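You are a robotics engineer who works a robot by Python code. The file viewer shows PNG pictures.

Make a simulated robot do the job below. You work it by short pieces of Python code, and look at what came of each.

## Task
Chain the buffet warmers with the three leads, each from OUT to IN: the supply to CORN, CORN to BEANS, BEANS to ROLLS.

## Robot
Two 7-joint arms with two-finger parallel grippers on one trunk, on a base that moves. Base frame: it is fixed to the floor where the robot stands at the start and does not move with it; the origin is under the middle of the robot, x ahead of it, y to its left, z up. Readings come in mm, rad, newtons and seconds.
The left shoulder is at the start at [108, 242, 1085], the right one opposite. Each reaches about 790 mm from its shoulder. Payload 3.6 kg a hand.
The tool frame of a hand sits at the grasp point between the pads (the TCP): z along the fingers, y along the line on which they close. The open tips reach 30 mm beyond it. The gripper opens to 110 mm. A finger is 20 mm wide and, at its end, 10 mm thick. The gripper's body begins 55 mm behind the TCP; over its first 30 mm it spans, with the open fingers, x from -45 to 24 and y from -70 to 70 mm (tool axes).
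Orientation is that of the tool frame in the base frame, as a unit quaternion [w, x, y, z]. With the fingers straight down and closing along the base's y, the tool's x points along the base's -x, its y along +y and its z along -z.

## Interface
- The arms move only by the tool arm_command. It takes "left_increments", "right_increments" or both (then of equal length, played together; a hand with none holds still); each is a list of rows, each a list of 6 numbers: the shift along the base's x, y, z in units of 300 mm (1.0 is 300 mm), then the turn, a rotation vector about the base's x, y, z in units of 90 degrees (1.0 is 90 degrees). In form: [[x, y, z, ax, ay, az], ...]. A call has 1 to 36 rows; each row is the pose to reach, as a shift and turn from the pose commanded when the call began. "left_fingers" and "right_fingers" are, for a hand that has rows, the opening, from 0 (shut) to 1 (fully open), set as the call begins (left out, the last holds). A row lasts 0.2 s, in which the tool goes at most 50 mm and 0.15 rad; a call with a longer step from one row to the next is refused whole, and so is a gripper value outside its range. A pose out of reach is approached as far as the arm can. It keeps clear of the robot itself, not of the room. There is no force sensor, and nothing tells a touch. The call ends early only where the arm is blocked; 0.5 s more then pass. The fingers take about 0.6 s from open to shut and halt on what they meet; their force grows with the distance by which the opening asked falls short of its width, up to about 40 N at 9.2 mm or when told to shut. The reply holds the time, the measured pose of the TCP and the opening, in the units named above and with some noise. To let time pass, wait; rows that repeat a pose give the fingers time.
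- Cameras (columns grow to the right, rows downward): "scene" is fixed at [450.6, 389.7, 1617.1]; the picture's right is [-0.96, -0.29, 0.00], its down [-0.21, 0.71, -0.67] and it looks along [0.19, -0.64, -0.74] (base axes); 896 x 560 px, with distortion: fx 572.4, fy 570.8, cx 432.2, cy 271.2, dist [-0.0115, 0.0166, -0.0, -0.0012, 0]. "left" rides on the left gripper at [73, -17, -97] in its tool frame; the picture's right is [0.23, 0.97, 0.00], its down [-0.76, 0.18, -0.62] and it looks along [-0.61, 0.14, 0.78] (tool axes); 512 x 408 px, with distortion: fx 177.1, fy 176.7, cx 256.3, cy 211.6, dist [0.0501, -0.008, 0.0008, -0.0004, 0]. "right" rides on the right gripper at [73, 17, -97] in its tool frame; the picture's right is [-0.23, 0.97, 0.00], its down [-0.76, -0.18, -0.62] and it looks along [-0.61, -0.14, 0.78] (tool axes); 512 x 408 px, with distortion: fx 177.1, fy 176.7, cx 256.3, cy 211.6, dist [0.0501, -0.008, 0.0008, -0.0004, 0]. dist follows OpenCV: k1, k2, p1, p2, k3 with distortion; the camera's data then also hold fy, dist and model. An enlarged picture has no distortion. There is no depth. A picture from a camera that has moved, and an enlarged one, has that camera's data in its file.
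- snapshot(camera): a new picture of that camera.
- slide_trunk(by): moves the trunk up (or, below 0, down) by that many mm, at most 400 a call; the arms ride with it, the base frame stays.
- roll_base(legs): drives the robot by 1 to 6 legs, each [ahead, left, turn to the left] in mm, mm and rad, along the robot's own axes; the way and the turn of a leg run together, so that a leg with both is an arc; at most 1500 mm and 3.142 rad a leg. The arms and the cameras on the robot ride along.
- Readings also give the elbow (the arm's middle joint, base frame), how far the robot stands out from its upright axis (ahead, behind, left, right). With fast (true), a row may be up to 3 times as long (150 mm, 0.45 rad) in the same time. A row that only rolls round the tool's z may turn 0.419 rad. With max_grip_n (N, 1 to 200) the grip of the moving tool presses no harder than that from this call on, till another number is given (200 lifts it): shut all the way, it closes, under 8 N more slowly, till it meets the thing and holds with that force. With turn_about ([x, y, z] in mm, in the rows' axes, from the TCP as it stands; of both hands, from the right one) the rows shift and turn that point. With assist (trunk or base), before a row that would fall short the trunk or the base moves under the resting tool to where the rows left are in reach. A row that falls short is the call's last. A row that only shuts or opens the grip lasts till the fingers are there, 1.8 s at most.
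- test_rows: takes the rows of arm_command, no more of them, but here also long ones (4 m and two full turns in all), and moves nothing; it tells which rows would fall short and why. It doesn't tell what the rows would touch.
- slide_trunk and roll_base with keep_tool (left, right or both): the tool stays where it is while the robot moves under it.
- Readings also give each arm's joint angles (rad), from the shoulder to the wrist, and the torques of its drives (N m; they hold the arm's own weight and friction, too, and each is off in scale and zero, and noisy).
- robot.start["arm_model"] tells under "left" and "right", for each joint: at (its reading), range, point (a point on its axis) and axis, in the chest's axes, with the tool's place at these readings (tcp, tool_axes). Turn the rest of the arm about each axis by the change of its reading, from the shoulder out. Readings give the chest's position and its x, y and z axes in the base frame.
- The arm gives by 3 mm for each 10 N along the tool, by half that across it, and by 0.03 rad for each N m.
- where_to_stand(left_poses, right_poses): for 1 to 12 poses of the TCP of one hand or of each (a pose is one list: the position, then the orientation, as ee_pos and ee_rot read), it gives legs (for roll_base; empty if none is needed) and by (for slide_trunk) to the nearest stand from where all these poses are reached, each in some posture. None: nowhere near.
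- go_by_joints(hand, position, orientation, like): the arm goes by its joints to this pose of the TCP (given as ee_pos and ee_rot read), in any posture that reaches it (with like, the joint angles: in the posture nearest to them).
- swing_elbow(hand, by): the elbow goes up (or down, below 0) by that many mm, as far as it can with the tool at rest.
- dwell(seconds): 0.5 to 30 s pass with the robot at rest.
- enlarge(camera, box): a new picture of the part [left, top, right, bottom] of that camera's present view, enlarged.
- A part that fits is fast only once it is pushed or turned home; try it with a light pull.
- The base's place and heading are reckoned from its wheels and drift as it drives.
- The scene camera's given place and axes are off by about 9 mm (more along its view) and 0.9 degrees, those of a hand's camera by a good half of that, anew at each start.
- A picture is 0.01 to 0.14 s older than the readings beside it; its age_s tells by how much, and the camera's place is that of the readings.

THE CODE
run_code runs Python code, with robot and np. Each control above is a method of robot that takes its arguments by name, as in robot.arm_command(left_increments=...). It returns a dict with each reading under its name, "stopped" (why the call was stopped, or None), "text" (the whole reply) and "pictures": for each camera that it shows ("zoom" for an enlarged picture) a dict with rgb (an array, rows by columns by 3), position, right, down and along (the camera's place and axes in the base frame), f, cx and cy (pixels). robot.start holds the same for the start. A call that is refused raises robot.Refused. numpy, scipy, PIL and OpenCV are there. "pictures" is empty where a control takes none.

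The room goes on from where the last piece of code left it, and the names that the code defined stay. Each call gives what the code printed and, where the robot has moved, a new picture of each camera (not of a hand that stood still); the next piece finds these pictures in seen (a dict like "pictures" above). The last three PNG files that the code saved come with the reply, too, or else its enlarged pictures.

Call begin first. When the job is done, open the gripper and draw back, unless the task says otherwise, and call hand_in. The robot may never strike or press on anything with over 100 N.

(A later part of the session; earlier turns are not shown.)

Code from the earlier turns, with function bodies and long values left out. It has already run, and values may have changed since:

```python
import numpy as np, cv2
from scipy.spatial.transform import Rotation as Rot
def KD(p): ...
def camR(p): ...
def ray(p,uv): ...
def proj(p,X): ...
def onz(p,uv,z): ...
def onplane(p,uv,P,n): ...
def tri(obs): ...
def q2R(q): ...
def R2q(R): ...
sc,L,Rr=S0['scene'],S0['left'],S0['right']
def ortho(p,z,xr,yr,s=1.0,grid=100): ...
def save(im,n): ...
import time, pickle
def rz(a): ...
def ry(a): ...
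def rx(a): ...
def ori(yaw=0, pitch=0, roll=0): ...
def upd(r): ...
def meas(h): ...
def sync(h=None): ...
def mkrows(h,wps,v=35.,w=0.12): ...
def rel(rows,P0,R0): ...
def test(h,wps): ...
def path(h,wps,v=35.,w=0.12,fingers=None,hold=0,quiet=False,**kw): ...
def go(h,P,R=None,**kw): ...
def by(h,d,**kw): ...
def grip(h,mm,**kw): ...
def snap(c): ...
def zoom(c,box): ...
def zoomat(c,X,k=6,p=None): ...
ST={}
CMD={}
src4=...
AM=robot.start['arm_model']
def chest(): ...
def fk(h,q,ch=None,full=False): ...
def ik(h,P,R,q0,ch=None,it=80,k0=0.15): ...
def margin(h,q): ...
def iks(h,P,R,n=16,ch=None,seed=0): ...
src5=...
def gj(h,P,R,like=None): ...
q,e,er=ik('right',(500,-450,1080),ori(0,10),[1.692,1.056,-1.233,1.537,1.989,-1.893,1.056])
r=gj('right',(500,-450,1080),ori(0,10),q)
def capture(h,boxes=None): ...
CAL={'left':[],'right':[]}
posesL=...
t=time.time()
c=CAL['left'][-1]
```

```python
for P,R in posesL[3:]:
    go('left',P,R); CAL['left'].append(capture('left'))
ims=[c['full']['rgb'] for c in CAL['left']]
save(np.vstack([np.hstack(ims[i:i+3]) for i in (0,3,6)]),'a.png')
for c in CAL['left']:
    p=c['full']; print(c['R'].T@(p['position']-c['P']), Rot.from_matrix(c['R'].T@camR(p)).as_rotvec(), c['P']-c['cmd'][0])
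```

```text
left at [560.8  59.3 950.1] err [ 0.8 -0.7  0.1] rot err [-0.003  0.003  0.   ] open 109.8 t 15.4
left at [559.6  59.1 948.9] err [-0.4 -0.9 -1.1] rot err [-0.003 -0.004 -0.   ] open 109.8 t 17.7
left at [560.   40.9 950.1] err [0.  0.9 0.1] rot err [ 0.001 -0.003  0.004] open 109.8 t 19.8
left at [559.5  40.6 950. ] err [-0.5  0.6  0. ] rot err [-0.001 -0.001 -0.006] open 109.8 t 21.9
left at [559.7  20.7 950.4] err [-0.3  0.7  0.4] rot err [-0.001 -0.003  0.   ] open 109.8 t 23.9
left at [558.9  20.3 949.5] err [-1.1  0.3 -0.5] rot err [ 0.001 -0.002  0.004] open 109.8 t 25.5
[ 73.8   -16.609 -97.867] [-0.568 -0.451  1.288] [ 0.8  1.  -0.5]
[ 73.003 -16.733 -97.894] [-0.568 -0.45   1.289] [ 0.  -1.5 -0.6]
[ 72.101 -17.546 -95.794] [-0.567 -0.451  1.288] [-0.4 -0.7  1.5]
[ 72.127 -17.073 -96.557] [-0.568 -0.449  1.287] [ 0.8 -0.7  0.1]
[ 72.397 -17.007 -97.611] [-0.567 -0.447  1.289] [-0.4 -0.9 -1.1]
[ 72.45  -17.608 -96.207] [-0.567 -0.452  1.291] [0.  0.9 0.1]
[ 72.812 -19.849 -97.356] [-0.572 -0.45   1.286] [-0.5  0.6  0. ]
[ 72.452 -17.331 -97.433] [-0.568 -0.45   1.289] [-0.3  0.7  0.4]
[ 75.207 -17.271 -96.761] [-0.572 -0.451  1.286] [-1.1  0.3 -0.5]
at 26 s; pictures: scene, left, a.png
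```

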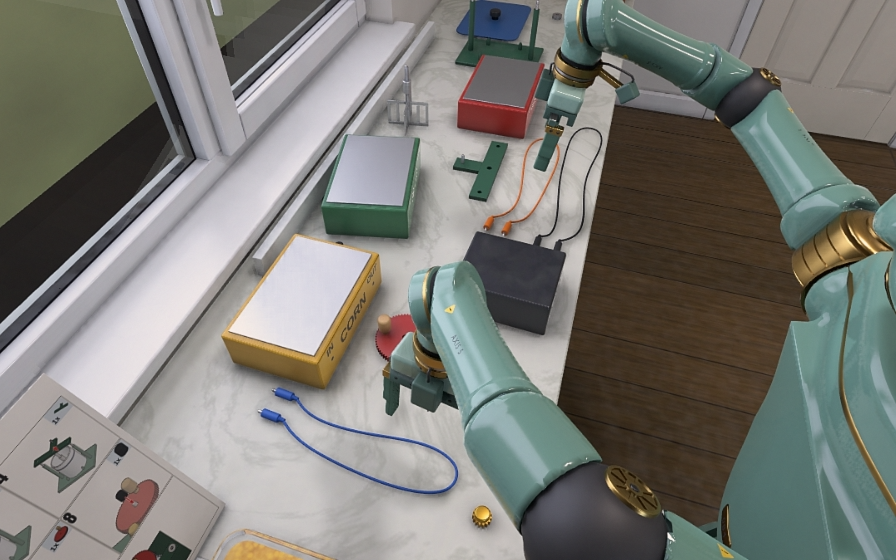

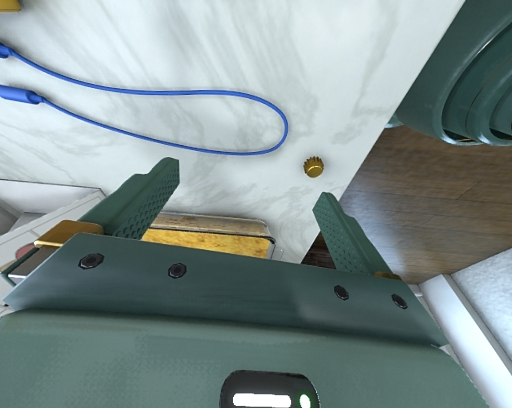

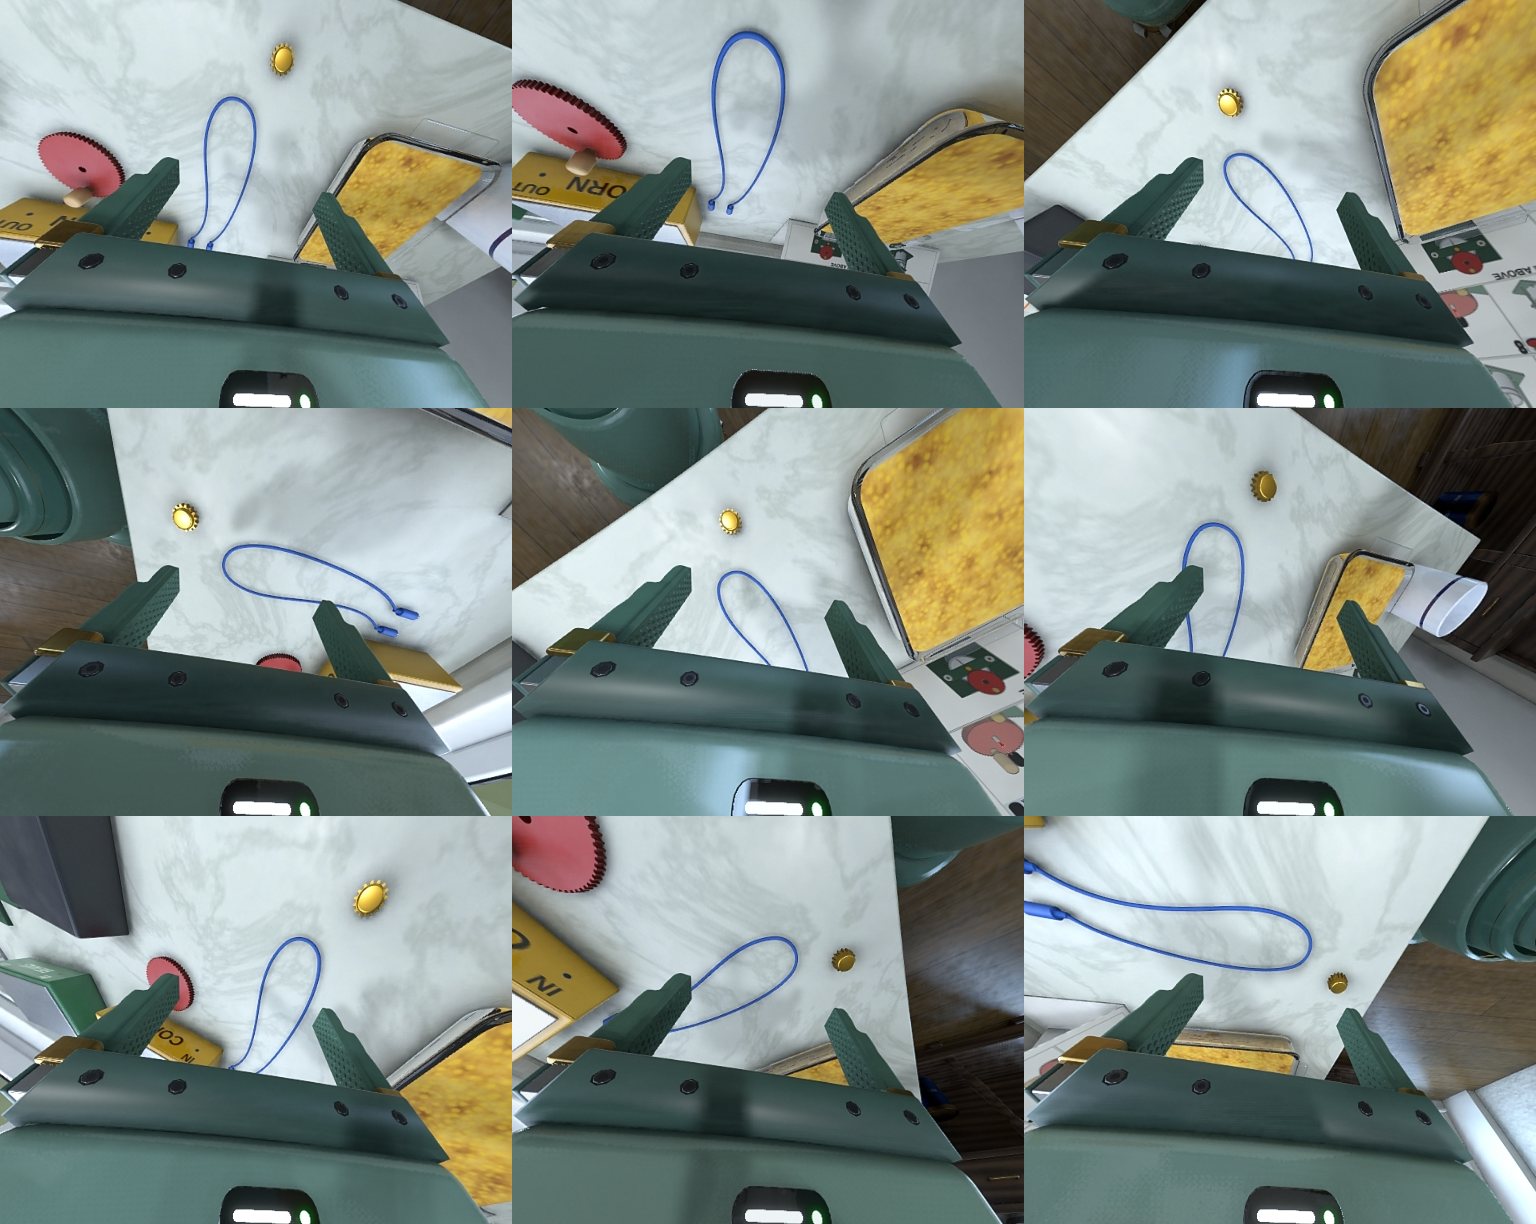

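```python
src6 = r'''
from scipy.optimize import least_squares
COR={'left':np.zeros(6),'right':np.zeros(6),'scene':np.zeros(6)}
def fix(p,c):
    c=COR[c] if isinstance(c,str) else c
    R=camR(p); U,_,V=np.linalg.svd(R); R=U@V
    R2=R@Rot.from_rotvec(c[3:]).as_matrix(); q=dict(p)
    q['position']=np.array(p['position'])+R@c[:3]; q['right'],q['down'],q['along']=R2.T
    return q
def ortho_comp(tiles,z,xr,yr,s,mask_fn=None):
    out=None
    for t in tiles:
        im=ortho(t,z,xr,yr,s,0)
        t2=dict(t); m=np.full(t['rgb'].shape,255,np.uint8); m[:3]=0;m[-3:]=0;m[:,:3]=0;m[:,-3:]=0; t2['rgb']=m
        mk=ortho(t2,z,xr,yr,s,0)[...,0]>250
        if out is None: out=np.zeros_like(im); M=np.zeros(mk.shape,bool)
        out[mk]=im[mk]; M|=mk
    return out,M
def marble_hp(im,M,s):
    f=im.astype('f4'); g=f.mean(2); sat=f.max(2)-f.min(2)
    ok=M&(g>120)&(sat<38)
    ok=cv2.erode(ok.astype('u1'),np.ones((int(8*s)|1,)*2,'u1'))>0
    w=ok.astype('f4'); g=np.log(g+1)
    a=cv2.GaussianBlur(g*w,(0,0),0.8*s)/(cv2.GaussianBlur(w,(0,0),0.8*s)+1e-4)
    b=cv2.GaussianBlur(g*w,(0,0),4*s)/(cv2.GaussianBlur(w,(0,0),4*s)+1e-4)
    return ((a-b)*w).astype('f4'),ok
def match_views(views,cor,z,xr,yr,s=1.5,hw=20,srch=14,step=25,thr=0.7):
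    H=[]
    for v in views:
        im,M=ortho_comp([fix(t,cor) for t in v['tiles']],z,xr,yr,s); H.append(marble_hp(im,M,s)+(im,))
    hw=int(hw*s); sr=int(srch*s); tracks=[]
    for r in range(hw+sr,H[0][0].shape[0]-hw-sr,int(step*s)):
        for c in range(hw+sr,H[0][0].shape[1]-hw-sr,int(step*s)):
            X=np.array([xr[1]-r/s,yr[1]-c/s,z])
            cand=[i for i in range(len(views)) if H[i][1][r-hw:r+hw+1,c-hw:c+hw+1].mean()>0.9]
            if len(cand)<2: continue
            def sc_(i):
                d=X-views[i]['full']['position']; n=np.linalg.norm(d); return n/(-d[2]/n)
            ref=min(cand,key=sc_); T=H[ref][0][r-hw:r+hw+1,c-hw:c+hw+1]
            if T.std()<0.003: continue
            obs=[(ref,X)]
            for i in cand:
                if i==ref: continue
                m=cv2.matchTemplate(H[i][0][r-hw-sr:r+hw+sr+1,c-hw-sr:c+hw+sr+1],T,cv2.TM_CCOEFF_NORMED)
                a,b=np.unravel_index(m.argmax(),m.shape)
                if m[a,b]<thr or a in(0,m.shape[0]-1) or b in (0,m.shape[1]-1): continue
                da=0.5*(m[a-1,b]-m[a+1,b])/(m[a-1,b]-2*m[a,b]+m[a+1,b]); db=0.5*(m[a,b-1]-m[a,b+1])/(m[a,b-1]-2*m[a,b]+m[a,b+1])
                obs.append((i,X-np.array([a+da-sr,b+db-sr,0])/s))
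            if len(obs)>=2:
                tr=[]
                for i,Y in obs:
                    p=fix(views[i]['tiles'][0],cor); d=camR(p).T@(Y-p['position']); tr.append((i,d/np.linalg.norm(d)))
                tracks.append(tr)
    return tracks,H
def solve_cal(views,tracks,x0,perview=False,sp=0.5,sr=0.002,poses=None):
    vi=np.array([i for t in tracks for i,d in t]); D=np.array([d for t in tracks for i,d in t]); ti=np.array([k for k,t in enumerate(tracks) for _ in t]); cnt=np.bincount(ti)
    n=len(views); base=poses or [v['tiles'][0] for v in views]
    def res(x):
        Ps=[fix(base[i],x[:6]+(x[7+6*i:13+6*i] if perview else 0)) for i in range(n)]
        O=np.array([p['position'] for p in Ps])[vi]; W=np.einsum('nij,nj->ni',np.array([camR(p) for p in Ps])[vi],D)
        X=(O+W*((x[6]-O[:,2])/W[:,2])[:,None])[:,:2]
        m=np.stack([np.bincount(ti,X[:,k])/cnt for k in (0,1)],1)
        r=((X-m[ti])/0.3).ravel()
        pr=[x[:3]/5,x[3:6]/0.01]
        if perview: pr.append((x[7:].reshape(-1,6)/np.array([sp]*3+[sr]*3)).ravel())
        return np.concatenate([r]+pr)
    x=np.r_[x0[:7],np.zeros(6*n if perview else 0)]
    s=least_squares(res,x,loss='soft_l1',x_scale=np.r_[[1]*3,[.003]*3,1,np.tile([1]*3+[.003]*3,n if perview else 0)])
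    r=res(s.x)[:2*len(vi)]*0.3
    print('n',len(vi),'med',np.median(np.abs(r)),'p90',np.percentile(np.abs(r),90),'x',s.x[:3],s.x[3:6]*1000,s.x[6], np.bincount(vi))
    return s.x
'''
open('h.py','a').write(src6); exec(src6)
x=np.r_[np.zeros(6),785]
for it in range(3):
    tracks,H=match_views(CAL['left'],x[:6],x[6],(400,760),(-150,200),srch=16 if it==0 else 5,thr=0.6 if it==0 else 0.7)
    x=solve_cal(CAL['left'],tracks,x)
xp=solve_cal(CAL['left'],tracks,x,True); print(xp[7:].reshape(-1,6)*[1,1,1,1000,1000,1000])
ims=[np.clip(h[0]*2500+128,0,255).astype('u1') for h in H]
save(np.vstack([np.hstack(ims[i:i+3]) for i in (0,3,6)]),'a.png')
```

```text
n 452 med 0.3361321571163671 p90 1.0606968288251708 x [2.447 0.181 3.597] [  6.188   8.844 -10.636] 799.3767573083286 [57 45 48 63 35 54 64 59 27]
n 388 med 0.34566658556249763 p90 1.046255995549009 x [2.662 0.182 3.162] [ 5.787  7.441 -9.655] 799.2243171012655 [49 39 45 57 34 36 53 44 31]
n 389 med 0.34010935611593146 p90 1.0230126311561591 x [2.725 0.236 3.245] [  5.796   7.302 -10.042] 799.4308452915926 [49 38 44 57 34 36 55 45 31]
n 389 med 0.0730658112159901 p90 0.23422881957955047 x [2.197 0.031 6.259] [ 7.851  7.279 -6.49 ] 800.995082794307 [49 38 44 57 34 36 55 45 31]
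[[-0.596 -0.629  1.528  1.064  0.035  1.835]
 [-0.319 -0.372  0.239  0.36  -0.191  0.626]
 [-0.019  0.843 -0.548  1.23   0.021 -0.1  ]
 [-0.216  0.181 -0.271 -0.468 -1.017 -0.816]
 [ 0.219  0.054 -0.053 -1.165  0.006 -0.687]
 [ 0.402 -0.001 -0.806 -0.772  1.471 -0.332]
 [ 1.743  0.04   0.55   0.656  0.086 -0.214]
 [ 0.232 -0.883 -0.054  0.02   0.729 -0.276]
 [-0.406  0.867  0.122 -0.579 -0.729  0.151]]
at 26 s; pictures: a.png
```

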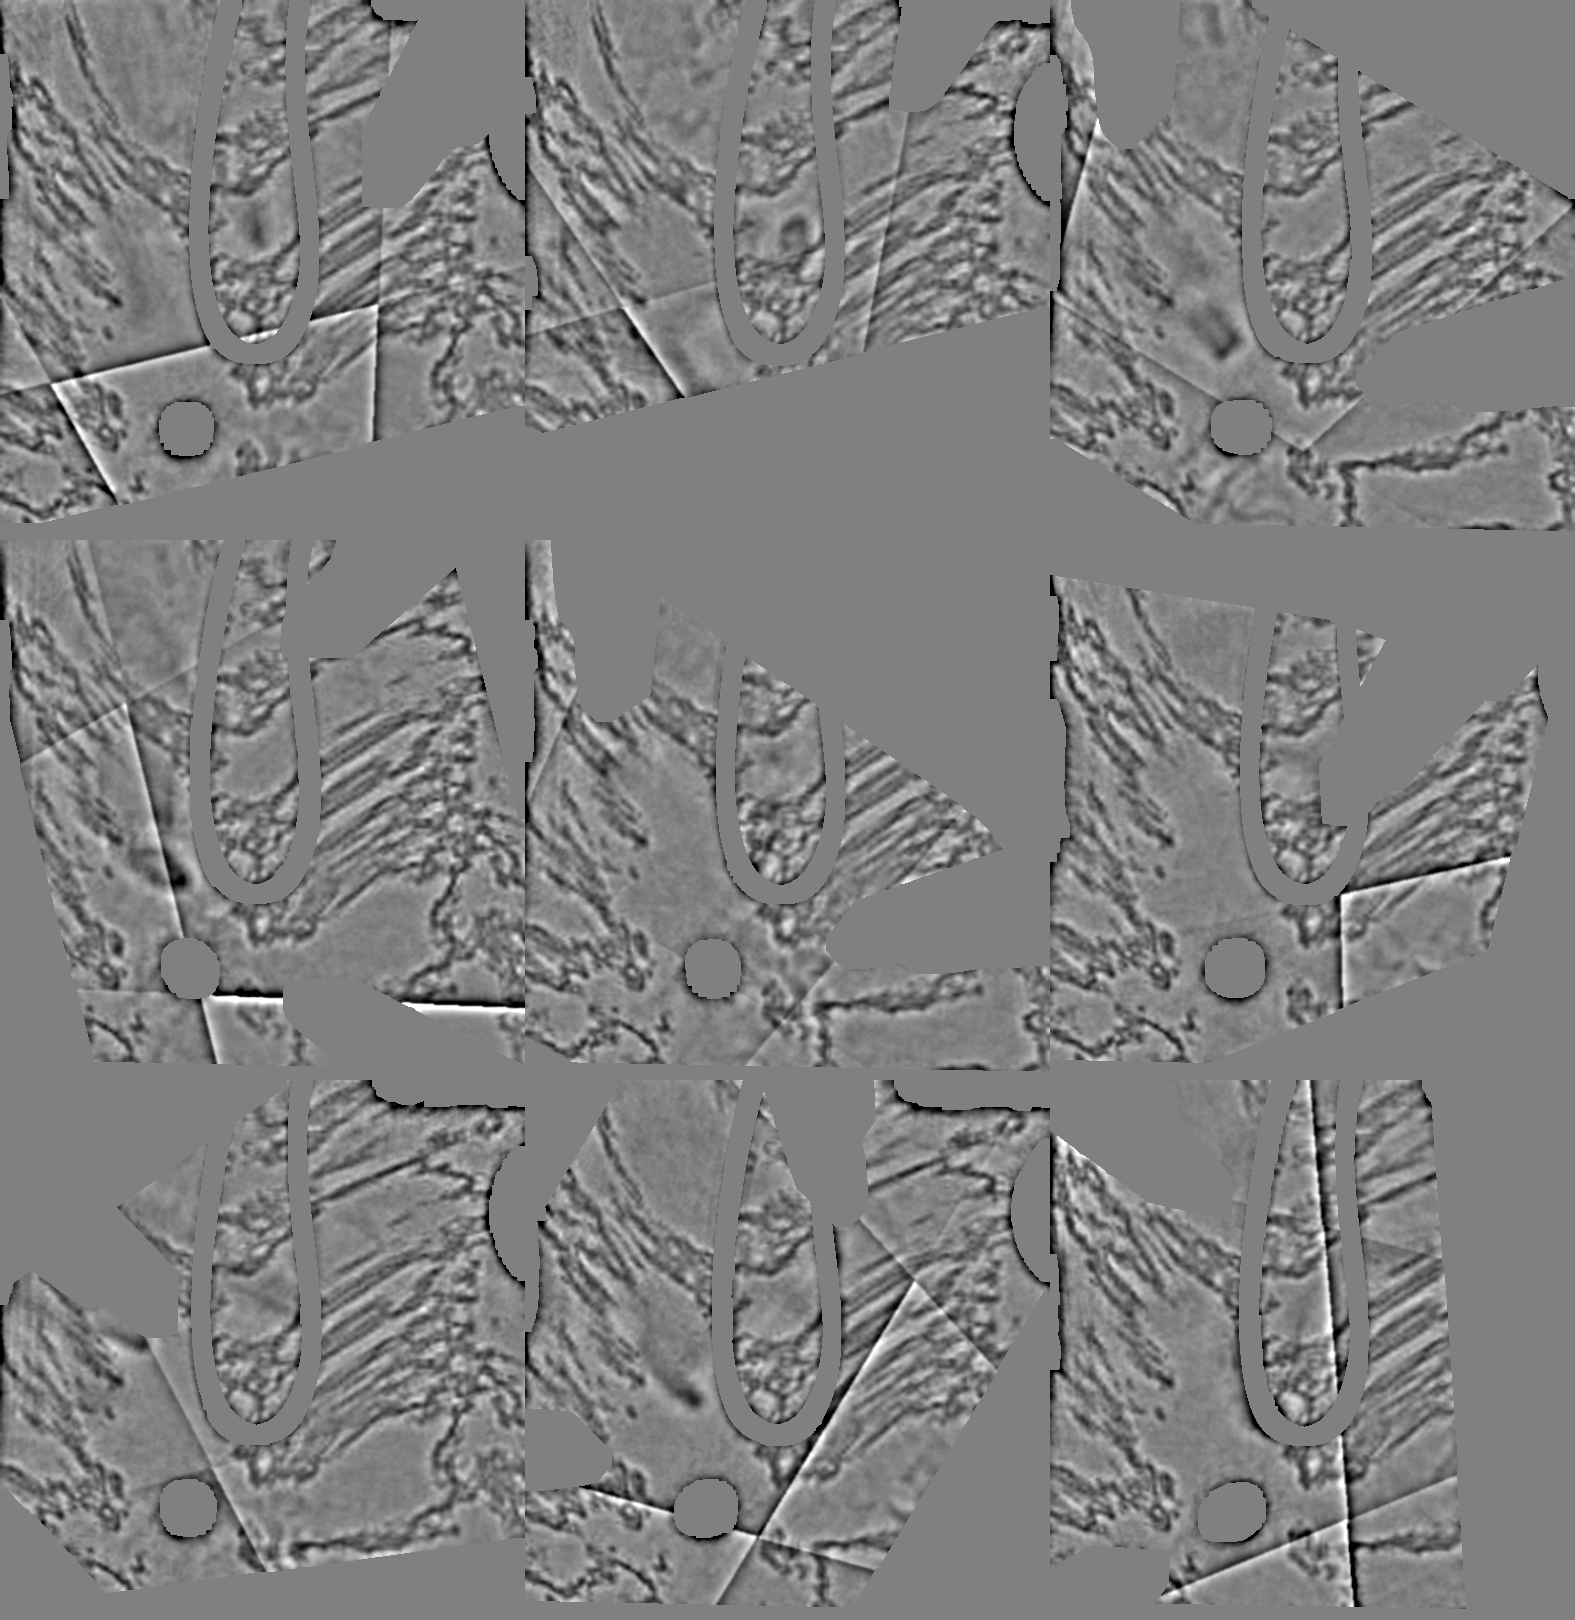

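```python
V=CAL['left']
mt=np.mean([c['R'].T@(c['full']['position']-c['P']) for c in V],0); mR=Rot.from_matrix([c['R'].T@camR(c['full']) for c in V]).mean().as_matrix()
def mk(P,R,mt,mR):
    Rc=R@mR; return dict(position=P+R@mt,right=Rc[:,0],down=Rc[:,1],along=Rc[:,2])
def avg(ps,w=None):
    w=np.ones(len(ps)) if w is None else np.array(w,float)
    Rc=Rot.from_matrix([camR(p) for p in ps]).mean(w).as_matrix()
    return dict(position=np.average([p['position'] for p in ps],0,w),right=Rc[:,0],down=Rc[:,1],along=Rc[:,2])
A=[c['tiles'][0] for c in V]; B=[mk(c['P'],c['R'],mt,mR) for c in V]; C=[mk(*c['cmd'],mt,mR) for c in V]
for nm,ps in dict(pic=A,read=B,cmd=C,picread=[avg([a,b]) for a,b in zip(A,B)],all=[avg([a,b,c]) for a,b,c in zip(A,B,C)]).items():
    print(nm); solve_cal(V,tracks,x,poses=ps); xp=solve_cal(V,tracks,x,True,poses=ps); print('  perview rms',np.sqrt((xp[7:].reshape(-1,6)**2).mean(0))*[1,1,1,1000,1000,1000])
for c in V[:3]: print(c['full']['position'],[t['position'] for t in c['tiles']][::5], c['full']['age_s'])
for i in range(6):
    r=upd(robot.dwell(seconds=0.5)); p=snap('left'); print(ST['left_ee_pos'],ST['left_ee_rot'],p['position'],p['along']*100,ST['left_joint angles'])
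```

```text
pic
n 389 med 0.3401094911123437 p90 1.0230123242299798 x [2.725 0.236 3.245] [  5.796   7.302 -10.042] 799.4308516620541 [49 38 44 57 34 36 55 45 31]
n 389 med 0.0730658112159901 p90 0.23422881957955047 x [2.197 0.031 6.259] [ 7.851  7.279 -6.49 ] 800.995082794307 [49 38 44 57 34 36 55 45 31]
  perview rms [0.664 0.559 0.645 0.797 0.692 0.757]
read
n 389 med 0.23630782412647022 p90 0.6669637862142281 x [ 2.754 -0.315  5.224] [ 6.219  5.664 -4.222] 800.0832429792899 [49 38 44 57 34 36 55 45 31]
n 389 med 0.0744016749659977 p90 0.23481638074215339 x [2.747 0.082 5.877] [ 7.695  7.132 -6.082] 800.5656354971392 [49 38 44 57 34 36 55 45 31]
  perview rms [0.28  0.246 0.335 0.961 0.597 1.401]
cmd
n 389 med 0.43415891512352545 p90 1.478203650090635 x [2.126 1.136 4.58 ] [ 7.538 11.048 -9.202] 799.5202401240753 [49 38 44 57 34 36 55 45 31]
n 389 med 0.07564293927225663 p90 0.2340612466073084 x [2.934 0.74  6.184] [ 6.324  7.898 -9.829] 801.9088338643207 [49 38 44 57 34 36 55 45 31]
  perview rms [0.513 0.49  0.596 0.689 2.619 2.897]
picread
n 389 med 0.2506395931091774 p90 0.6301602940249046 x [ 2.771 -0.197  4.019] [ 5.56   6.455 -7.068] 799.5230541160726 [49 38 44 57 34 36 55 45 31]
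n 389 med 0.07404198258436878 p90 0.23925556288718333 x [2.552 0.165 5.589] [ 7.775  7.122 -6.203] 800.6567670633652 [49 38 44 57 34 36 55 45 31]
  perview rms [0.307 0.321 0.343 0.766 0.409 0.955]
all
n 389 med 0.28054985913560415 p90 0.7158145376350692 x [2.529 0.21  4.1  ] [ 5.94   8.097 -7.991] 799.5927153357637 [49 38 44 57 34 36 55 45 31]
n 389 med 0.07453651458001787 p90 0.23732597285620627 x [2.646 0.346 5.766] [ 7.276  7.481 -7.409] 801.0291634619055 [49 38 44 57 34 36 55 45 31]
  perview rms [0.282 0.31  0.371 0.695 0.902 1.365]
[ 487.    44.  1077.3] [array([ 487. ,   44. , 1077.3]), array([ 487. ,   44. , 1077.3])] 0.019
[452.3  41.9 987. ] [array([452.3,  41.9, 987. ]), array([452.3,  41.9, 987. ])] 0.037
[ 476.3  138.5 1047.1] [array([ 476.3,  138.5, 1047.1]), array([ 476.3,  138.5, 1047.1])] 0.039
[558.9, 20.3, 949.6] [0.069, -0.642, 0.762, 0.056] [ 559.7  -70.7 1032.7] [ -1.26  74.91 -66.24] [2.22, 0.0, -2.101, 1.267, 2.541, -1.656, 2.979]
[558.9, 20.4, 949.6] [0.069, -0.642, 0.762, 0.056] [ 559.6  -70.7 1032.7] [ -1.25  74.91 -66.24] [2.22, 0.0, -2.101, 1.267, 2.539, -1.656, 2.979]
[558.9, 20.4, 949.6] [0.069, -0.642, 0.762, 0.056] [ 559.7  -70.7 1032.7] [ -1.25  74.91 -66.25] [2.22, 0.0, -2.101, 1.267, 2.539, -1.656, 2.979]
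[558.9, 20.3, 949.6] [0.069, -0.642, 0.762, 0.056] [ 559.6  -70.7 1032.7] [ -1.25  74.91 -66.24] [2.22, 0.0, -2.101, 1.267, 2.539, -1.656, 2.979]
[558.9, 20.3, 949.6] [0.069, -0.642, 0.762, 0.056] [ 559.6  -70.7 1032.7] [ -1.24  74.91 -66.24] [2.22, 0.0, -2.101, 1.267, 2.539, -1.656, 2.979]
[558.9, 20.3, 949.6] [0.069, -0.642, 0.762, 0.056] [ 559.6  -70.7 1032.7] [ -1.24  74.91 -66.24] [2.22, 0.0, -2.101, 1.267, 2.539, -1.656, 2.979]
at 29 s; pictures: scene
```

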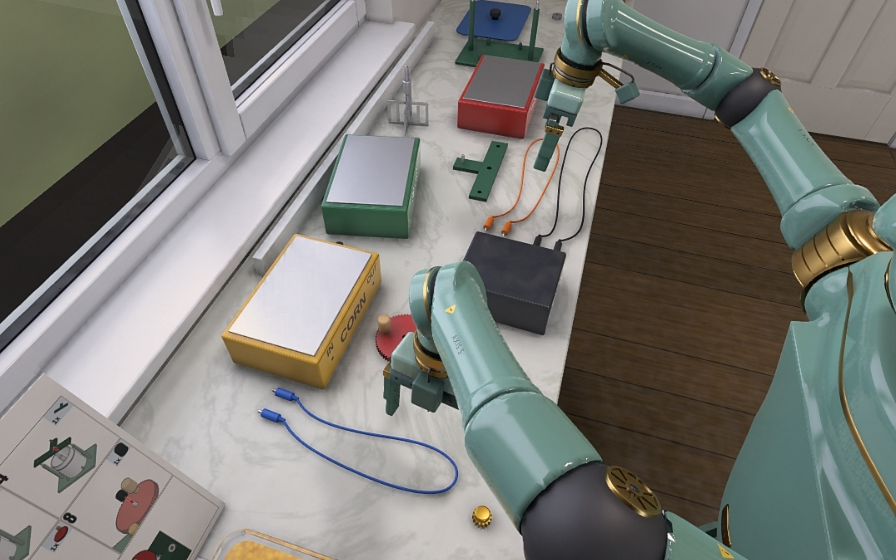

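```python
go('left',(520,120,1050),ori(0,10))
posesR=[((560,-580,1000),ori(0,0)),((560,-580,960),ori(0,25)),((540,-600,970),ori(45,0)),((560,-580,970),ori(85,0)),((540,-580,970),ori(45,-20)),((540,-580,980),ori(0,-10,25)),((540,-580,980),ori(0,0,-25)),((560,-580,970),ori(-45,0)),((560,-580,970),ori(-85,10)),((540,-560,1060),ori(-20,0))]
for P,R in posesR: print(test('right',[(P,R)])[:150])
for P,R in posesR:
    go('right',P,R); CAL['right'].append(capture('right'))
ims=[c['full']['rgb'] for c in CAL['right']]
save(np.vstack([np.hstack(ims[i:i+3]) for i in (0,3,6)]),'a.png')
```

```text
left at [ 518.2  120.1 1049.2] err [-1.8  0.1 -0.8] rot err [-0.002 -0.002 -0.   ] open 109.8 t 31.4
every row is in reach
every row is in reach
every row is in reach
every row is in reach
every row is in reach
right hand would fall short: row 1 (row 1: the arm is stretched; short by 25.0 mm and 0.087 rad; no clear posture reaches the last pose from here; it 
every row is in reach
every row is in reach
every row is in reach
every row is in reach
right at [ 557.5 -578.7  999. ] err [-2.5  1.3 -1. ] rot err [0. 0. 0.] open 110.0 t 33.0
right at [ 560.8 -580.1  960.2] err [ 0.8 -0.1  0.2] rot err [-0.003 -0.001 -0.003] open 110.0 t 34.3
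right at [ 541.3 -599.4  970.2] err [1.3 0.6 0.2] rot err [ 0.    -0.    -0.001] open 110.0 t 36.7
right at [ 560.4 -579.2  970.1] err [0.4 0.8 0.1] rot err [ 0.003 -0.     0.001] open 110.0 t 38.5
right at [ 540.1 -579.5  969.2] err [ 0.1  0.5 -0.8] rot err [-0.001 -0.001  0.   ] open 110.0 t 40.9
!! short right [ 538. -579.  976.] [-2.  1. -4.] [-0.259 -0.008  0.43 ]
time: 42.6
left_ee_pos: [518.6, 120.3, 1050.0]
left_ee_rot: [0.087, -0.001, 0.996, 0.0]
left_opening: 109.8
left_joint angles: [2.26, 0.548, -1.717, 1.778, 2.391, -1.847, 1.792]
left_joint torques: [13.96, -0.65, 6.44, -2.48, -0.12, 0.02, -0.11]
left_elbow: [355.1, 379.8, 1222.8]
right_ee_pos: [538.0, -579.0, 976.0]
right_ee_rot: [-0.127, -0.215, 0.966, 0.066]
right_opening: 110.0
right_joint angl
Traceback (most recent call last):
  File "code12", line 6, in <module>
    go('right',P,R); CAL['right'].append(capture('right'))
    ~~^^^^^^^^^^^^^
RuntimeError: move short
at 43 s; pictures: scene, right, left, 172_zoom.png, 173_zoom.png, 174_zoom.png
```

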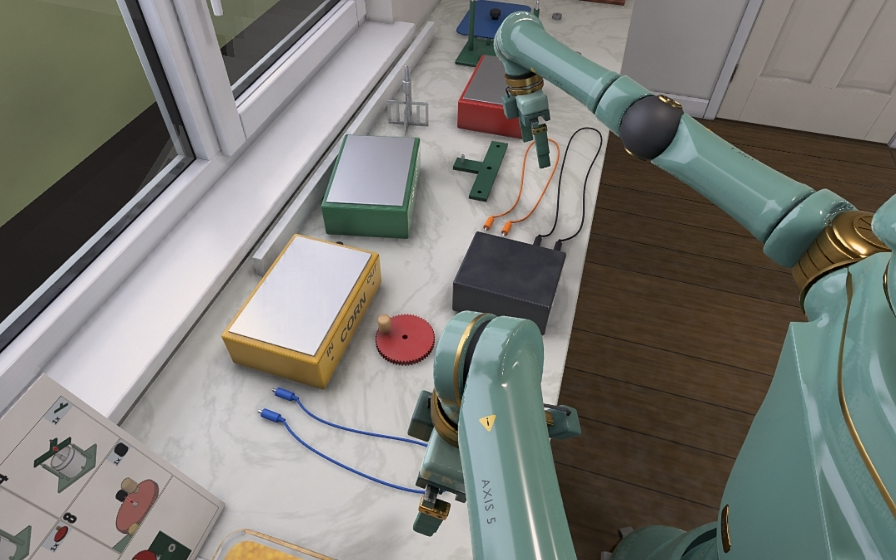

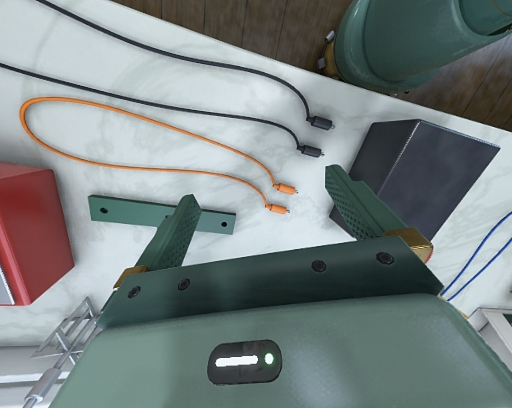

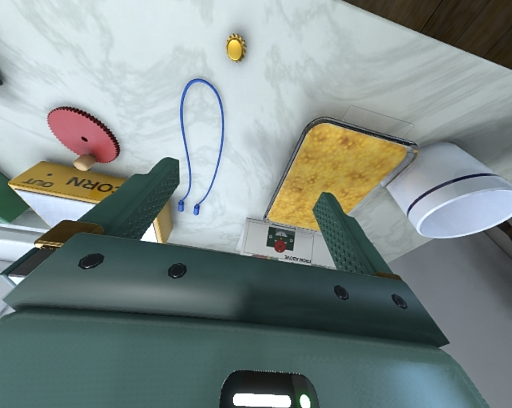

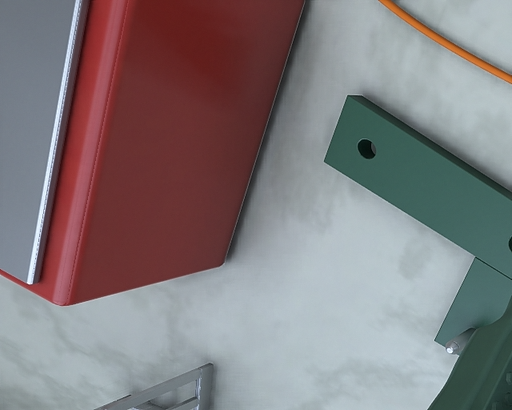

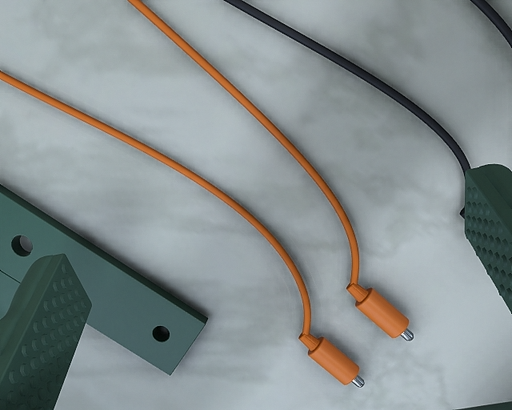

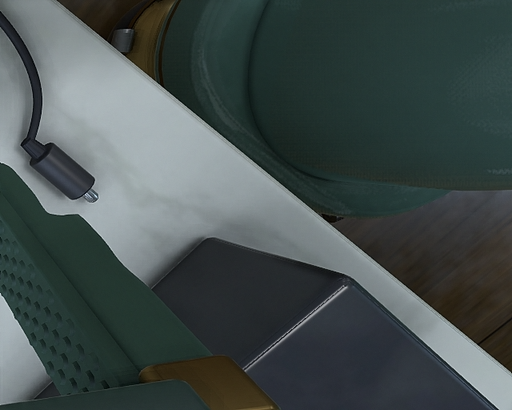

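```python
CAL['right'].append(capture('right'))
gj('right',(520,-560,990),ori(0,0),ST['right_joint angles'])
for P,R in posesR[6:]:
    go('right',P,R); CAL['right'].append(capture('right'))
ims=[c['full']['rgb'] for c in CAL['right']]
save(np.vstack([np.hstack(ims[i:i+3]) for i in (0,3,6)]),'a.png')
NOM={}
for h in CAL:
    V=CAL[h]
    NOM[h]=(np.mean([c['R'].T@(c['full']['position']-c['P']) for c in V],0), Rot.from_matrix([c['R'].T@camR(c['full']) for c in V]).mean().as_matrix())
    print(NOM[h])
V=CAL['right']; x=np.r_[np.zeros(6),800]
for it in range(3):
    tracks,H=match_views(V,x[:6],x[6],(390,780),(-870,-380),hw=14,step=16,srch=12 if it==0 else 4,thr=0.7)
    B=[mk(c['P'],c['R'],*NOM['right']) for c in V]
    x=solve_cal(V,tracks,x,poses=B)
tracksR=tracks
A=[c['tiles'][0] for c in V]
for nm,ps in dict(pic=A,read=B,picread=[avg([a,b],[.35,.65]) for a,b in zip(A,B)]).items():
    print(nm); solve_cal(V,tracks,x,poses=ps); xp=solve_cal(V,tracks,x,True,poses=ps); print('  perview rms',np.sqrt((xp[7:].reshape(-1,6)**2).mean(0))*[1,1,1,1000,1000,1000])
```

```text
right [ 521.2 -559.7  989.4] [1.906, 1.21, -1.436, 1.19, 2.328, -2.257, 0.784] [238.1, -523.4, 1116.0] 44.5
right at [ 539.3 -578.9  981.2] err [-0.7  1.1  1.2] rot err [-0.001 -0.002  0.002] open 110.0 t 45.7
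right at [ 559.  -579.8  970. ] err [-1.   0.2  0. ] rot err [ 0.004 -0.002 -0.003] open 110.0 t 47.6
right at [ 560.2 -579.7  969.6] err [ 0.2  0.3 -0.4] rot err [-0.003 -0.002  0.002] open 110.0 t 49.2
right at [ 541.3 -562.  1058.8] err [ 1.3 -2.  -1.2] rot err [ 0.002 -0.     0.001] open 110.0 t 51.8
(array([ 72.928, -17.447, -97.053]), array([[ 0.227, -0.761, -0.607],
       [ 0.974,  0.177,  0.142],
       [-0.001, -0.624,  0.782]]))
(array([ 73.768,  17.067, -97.289]), array([[-0.227, -0.762, -0.607],
       [ 0.974, -0.178, -0.142],
       [ 0.   , -0.623,  0.782]]))
n 1061 med 0.4816360689351882 p90 1.1323598473592598 x [-3.343 -1.507 -5.938] [-3.517 10.376  2.476] 803.2779659130005 [112  98 134  86  95  82 116 117  83 138]
n 1059 med 0.4583339666965571 p90 1.0760417406146188 x [-3.677 -1.459 -6.149] [-3.164 11.303  3.533] 802.9031601164918 [101 107 130  74  94  77 126 104  88 158]
n 1045 med 0.45734401131994673 p90 1.0531445066081233 x [-3.756 -1.317 -6.058] [-2.806 11.646  3.421] 803.0842037485387 [105 107 125  72  91  73 121 108  87 156]
pic
n 1045 med 0.4754256244240196 p90 1.2006400073758414 x [-4.224 -4.149 -8.15 ] [-7.796  8.583  2.84 ] 799.330800885318 [105 107 125  72  91  73 121 108  87 156]
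n 1045 med 0.07762135646606794 p90 0.27538043778199617 x [-3.558 -2.334  5.7  ] [-3.837  8.289  0.143] 815.4989841632262 [105 107 125  72  91  73 121 108  87 156]
  perview rms [0.76  1.515 2.65  1.087 1.34  0.861]
read
n 1045 med 0.45734401131994673 p90 1.0531445066081233 x [-3.756 -1.317 -6.058] [-2.806 11.646  3.421] 803.0842037485387 [105 107 125  72  91  73 121 108  87 156]
n 1045 med 0.07707423119194345 p90 0.26592293097992326 x [-2.548 -0.696  7.865] [-4.519  9.432 -0.581] 822.47098394126 [105 107 125  72  91  73 121 108  87 156]
  perview rms [0.588 1.93  2.899 1.274 0.895 1.441]
picread
n 1045 med 0.32120749428872847 p90 0.7700329353346663 x [-3.969 -2.398 -6.792] [-4.469 11.04   3.005] 801.3866940707436 [105 107 125  72  91  73 121 108  87 156]
n 1045 med 0.07823388809833887 p90 0.27404680576021295 x [-2.909 -1.597  5.382] [-4.295  9.093 -0.32 ] 817.5586071391813 [105 107 125  72  91  73 121 108  87 156]
  perview rms [0.508 1.476 2.411 1.08  0.96  0.953]
at 52 s; pictures: scene, right, a.png
```

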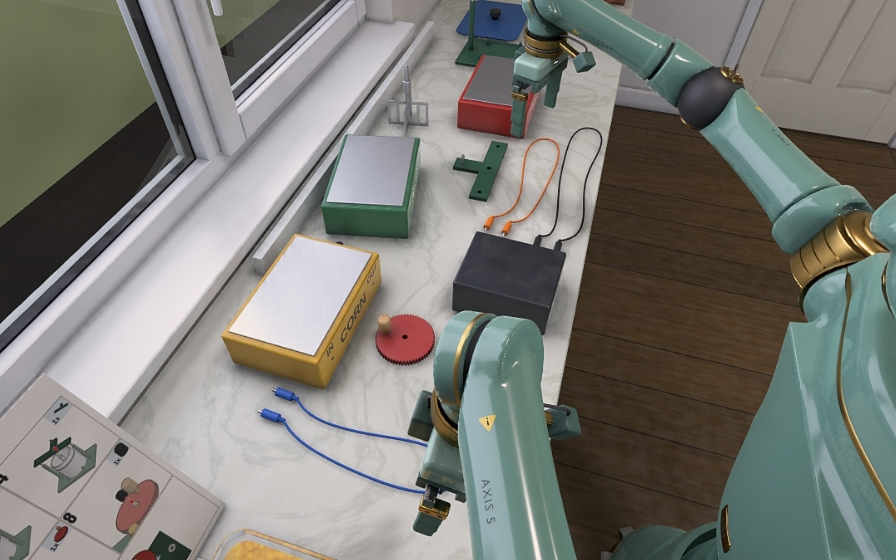

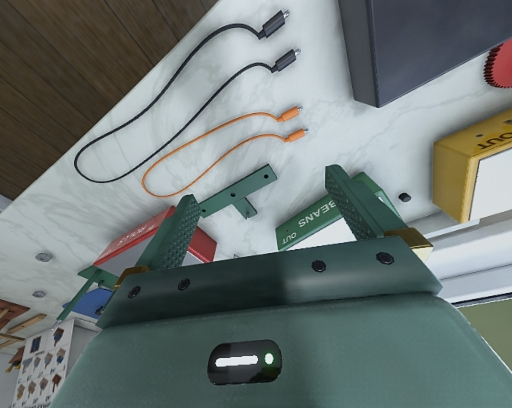

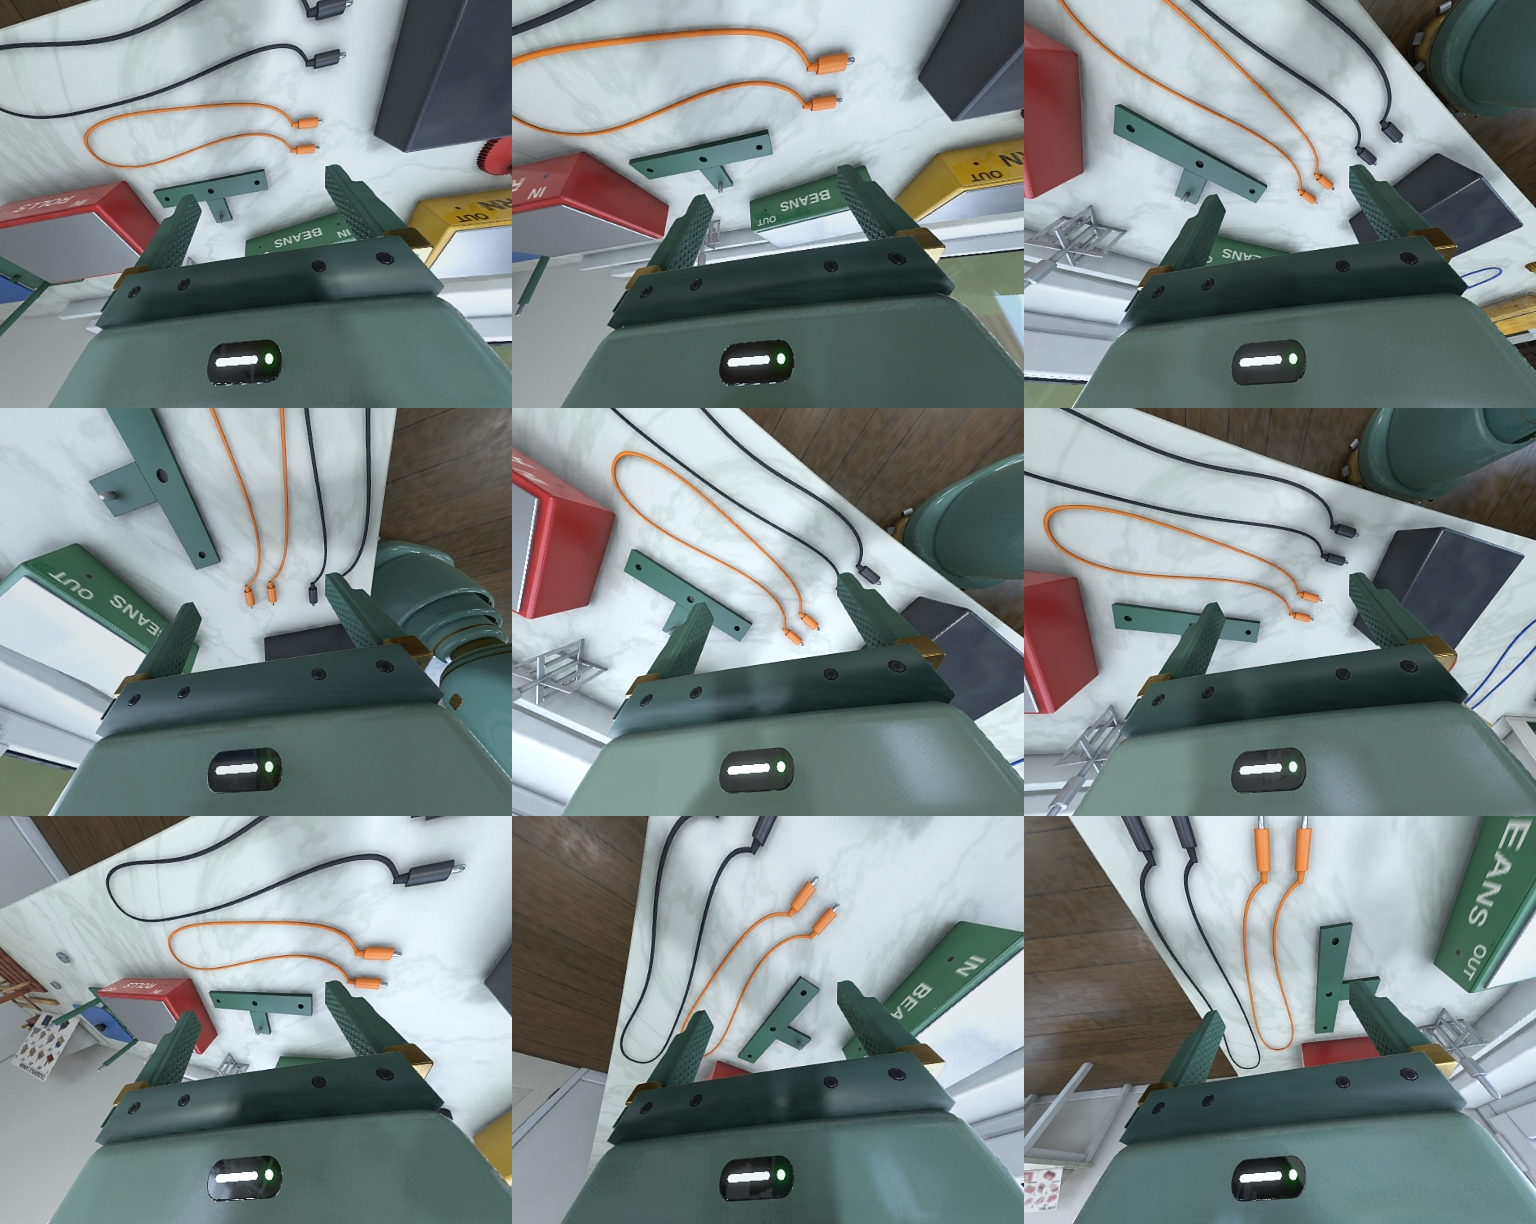

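```python
src7 = r'''
def solve_cal2(views,tracks,x0,poses,sp=0.6,sr=0.0015,zfix=None):
    vi=np.array([i for t in tracks for i,d in t]); D=np.array([d for t in tracks for i,d in t]); ti=np.array([k for k,t in enumerate(tracks) for _ in t]); cnt=np.bincount(ti); n=len(views)
    def res(x):
        Ps=[fix(poses[i],x[:6]+x[7+6*i:13+6*i]) for i in range(n)]
        O=np.array([p['position'] for p in Ps])[vi]; W=np.einsum('nij,nj->ni',np.array([camR(p) for p in Ps])[vi],D)
        X=(O+W*((x[6]-O[:,2])/W[:,2])[:,None])
        m=np.stack([np.bincount(ti,X[:,k])/cnt for k in (0,1,2)],1)
        d=m[ti]-O; d/=np.linalg.norm(d,axis=1)[:,None]
        r=((d-W)/0.0006).ravel(); r=np.sign(r)*np.sqrt(np.log1p(r*r))
        return np.concatenate([r,x[:3]/4,x[3:6]/0.008,[(x[6]-800)/(zfix or 30)],(x[7:].reshape(-1,6)/np.array([sp]*3+[sr]*3)).ravel()])
    s=least_squares(res,np.r_[x0[:7],np.zeros(6*n)],x_scale=np.r_[[1]*3,[.003]*3,1,np.tile([1]*3+[.003]*3,n)])
    sd=np.sqrt(np.diag(np.linalg.inv(s.jac.T@s.jac)))[:7]
    print('x',s.x[:3],s.x[3:6]*1000,s.x[6],'sd',sd*[1,1,1,1e3,1e3,1e3,1],'pv',np.sqrt((s.x[7:].reshape(-1,6)**2).mean(0))*[1,1,1,1000,1000,1000])
    return s.x
'''
open('h.py','a').write(src7); exec(src7)
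nR=NOM['right'][1]; nL=NOM['left'][1]
NOM={'left':(np.array([73,-17,-97.]),nL),'right':(np.array([73,17,-97.]),nR)}
X0={'left':np.r_[2.7,0,5,.007,.007,-.006,800],'right':np.r_[-3.9,-2.4,-6.8,-.004,.010,.002,800]}
TR={};XS={}
for h in CAL:
    V=CAL[h]
    TR[h],_=match_views(V,X0[h][:6],800,*(((400,760),(-150,200)) if h=='left' else ((390,780),(-870,-380))),hw=14,step=20,srch=4,thr=0.8)
    A=[c['tiles'][0] for c in V]; B=[mk(c['P'],c['R'],*NOM[h]) for c in V]
    for w in (0,0.4,1):
        ps=[avg([a,b],[w+1e-9,1-w+1e-9]) for a,b in zip(A,B)]
        print(h,w,end=' '); xx=solve_cal2(V,TR[h],X0[h],ps)
    ps=[avg([a,b],[.4,.6]) for a,b in zip(A,B)]
    XS[h]=solve_cal2(V,TR[h],X0[h],ps,zfix=0.3)
```

```text
left 0 x [ 2.303 -0.059  4.153] [ 6.873  7.372 -6.361] 799.4121292320815 sd [0.343 0.544 1.384 0.594 1.282 1.464 1.612] pv [0.412 0.215 0.329 0.803 0.83  1.304]
left 0.4 x [2.284 0.075 3.619] [ 6.956  7.556 -6.548] 799.2897665686872 sd [0.343 0.544 1.385 0.594 1.281 1.464 1.61 ] pv [0.293 0.272 0.276 0.493 0.539 1.003]
left 1 x [2.254 0.269 2.82 ] [ 7.079  7.834 -6.83 ] 799.0878767917089 sd [0.343 0.545 1.386 0.595 1.281 1.464 1.608] pv [0.504 0.57  0.646 0.564 0.764 0.766]
x [2.249 0.22  3.975] [ 6.963  7.557 -6.548] 799.9765138627973 sd [0.333 0.432 1.111 0.594 1.282 1.464 0.295] pv [0.286 0.275 0.281 0.492 0.549 1.006]
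right 0 x [-2.266 -3.266 -6.328] [-5.033  8.595 -0.218] 801.4870672757072 sd [0.347 0.61  1.045 0.626 1.428 1.652 1.548] pv [0.425 0.365 0.446 1.159 0.714 1.263]
right 0.4 x [-2.701 -3.245 -6.798] [-4.817  8.2    0.037] 800.5881311596249 sd [0.347 0.611 1.045 0.627 1.428 1.652 1.548] pv [0.296 0.223 0.416 0.95  0.637 0.801]
right 1 x [-3.354 -3.212 -7.529] [-4.488  7.603  0.42 ] 799.2066930253933 sd [0.349 0.612 1.046 0.627 1.428 1.652 1.548] pv [0.515 0.689 0.653 0.836 0.919 1.006]
x [-2.713 -3.394 -6.906] [-4.83   8.196  0.031] 800.0210654248949 sd [0.346 0.464 1.004 0.626 1.428 1.652 0.295] pv [0.295 0.219 0.418 0.952 0.637 0.8  ]
at 52 s; pictures: none, as the robot has not moved
```

```python
src8 = r'''
def mk(P,R,mt,mR):
    Rc=R@mR; return dict(position=P+R@mt,right=Rc[:,0],down=Rc[:,1],along=Rc[:,2])
def avg(ps,w=None):
    w=np.ones(len(ps)) if w is None else np.array(w,float)
    Rc=Rot.from_matrix([camR(p) for p in ps]).mean(w).as_matrix()
    return dict(position=np.average([p['position'] for p in ps],0,w),right=Rc[:,0],down=Rc[:,1],along=Rc[:,2])
def cal(p,c,PR=None):
    q=dict(p)
    if c!='scene':
        P,R=PR or meas(c); a=avg([p,mk(P,R,*NOM[c])],[.4,.6]); q.update(a)
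        Rt=camR(a)@NOM[c][1].T; q['tool']=(a['position']-Rt@NOM[c][0],Rt)
    q=fix(q,c); q['cam']=c; return q
def csnap(c): return cal(snap(c),c)
def czoom(c,box): return cal(zoom(c,box),c)
def look(c,X,k=6,p=None):
    p=p or csnap(c); u,v=proj(p,X); H,W=p['rgb'].shape[:2]; w,h=W/k/2,H/k/2
    u=np.clip(u,w,W-w); v=np.clip(v,h,H-h)
    return czoom(c,[u-w,v-h,u+w,v+h])
def mark(p,pts,col=(255,0,0),im=None,k=1,r=3):
    if im is None: im=cv2.resize(p['rgb'],None,fx=k,fy=k,interpolation=cv2.INTER_CUBIC) if k!=1 else p['rgb'].copy()
    for u,v in np.atleast_2d(proj(p,pts)):
        if abs(u)<1e4 and abs(v)<1e4: cv2.circle(im,(int(round(((u+.5)*k-.5)*16)),int(round(((v+.5)*k-.5)*16))),int(r*16),col,1,cv2.LINE_AA,4)
    return im
'''
open('h.py','a').write(src8); exec(src8)
for h in XS: COR[h]=XS[h][:6].copy()
pickle.dump(dict(COR=COR,NOM=NOM),open('cal.pkl','wb'))
rows=[]
for h in ['left','right']:
    p=csnap(h); P,R=p['tool']; row=[]
    for sy in (-1,1):
        pts=np.array([P+R@np.array([x,sy*y,30]) for x in (-10,10) for y in (55,65)])
        z=look(h,pts.mean(0),6,p); row.append(mark(z,pts))
    rows.append(np.hstack(row))
save(np.vstack(rows),'a.png')
views=[]
for h in CAL:
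    for c in CAL[h]: views.append(dict(full=cal(c['full'],h,(c['P'],c['R'])),tiles=[cal(t,h,(c['P'],c['R'])) for t in c['tiles']]))
im1,M1=ortho_comp(views[7]['tiles'],800,(350,1000),(-1000,250),1.2)
im2,M2=ortho_comp(views[-1]['tiles'],800,(350,1000),(-1000,250),1.2)
im3,M3=ortho_comp(views[0]['tiles'],800,(350,1000),(-1000,250),1.2)
im=np.where((np.arange(im2.shape[1])>660)[None,:,None],im2,im3)
save(im,'b.png')
```

```text
at 52 s; pictures: a.png, b.png
```

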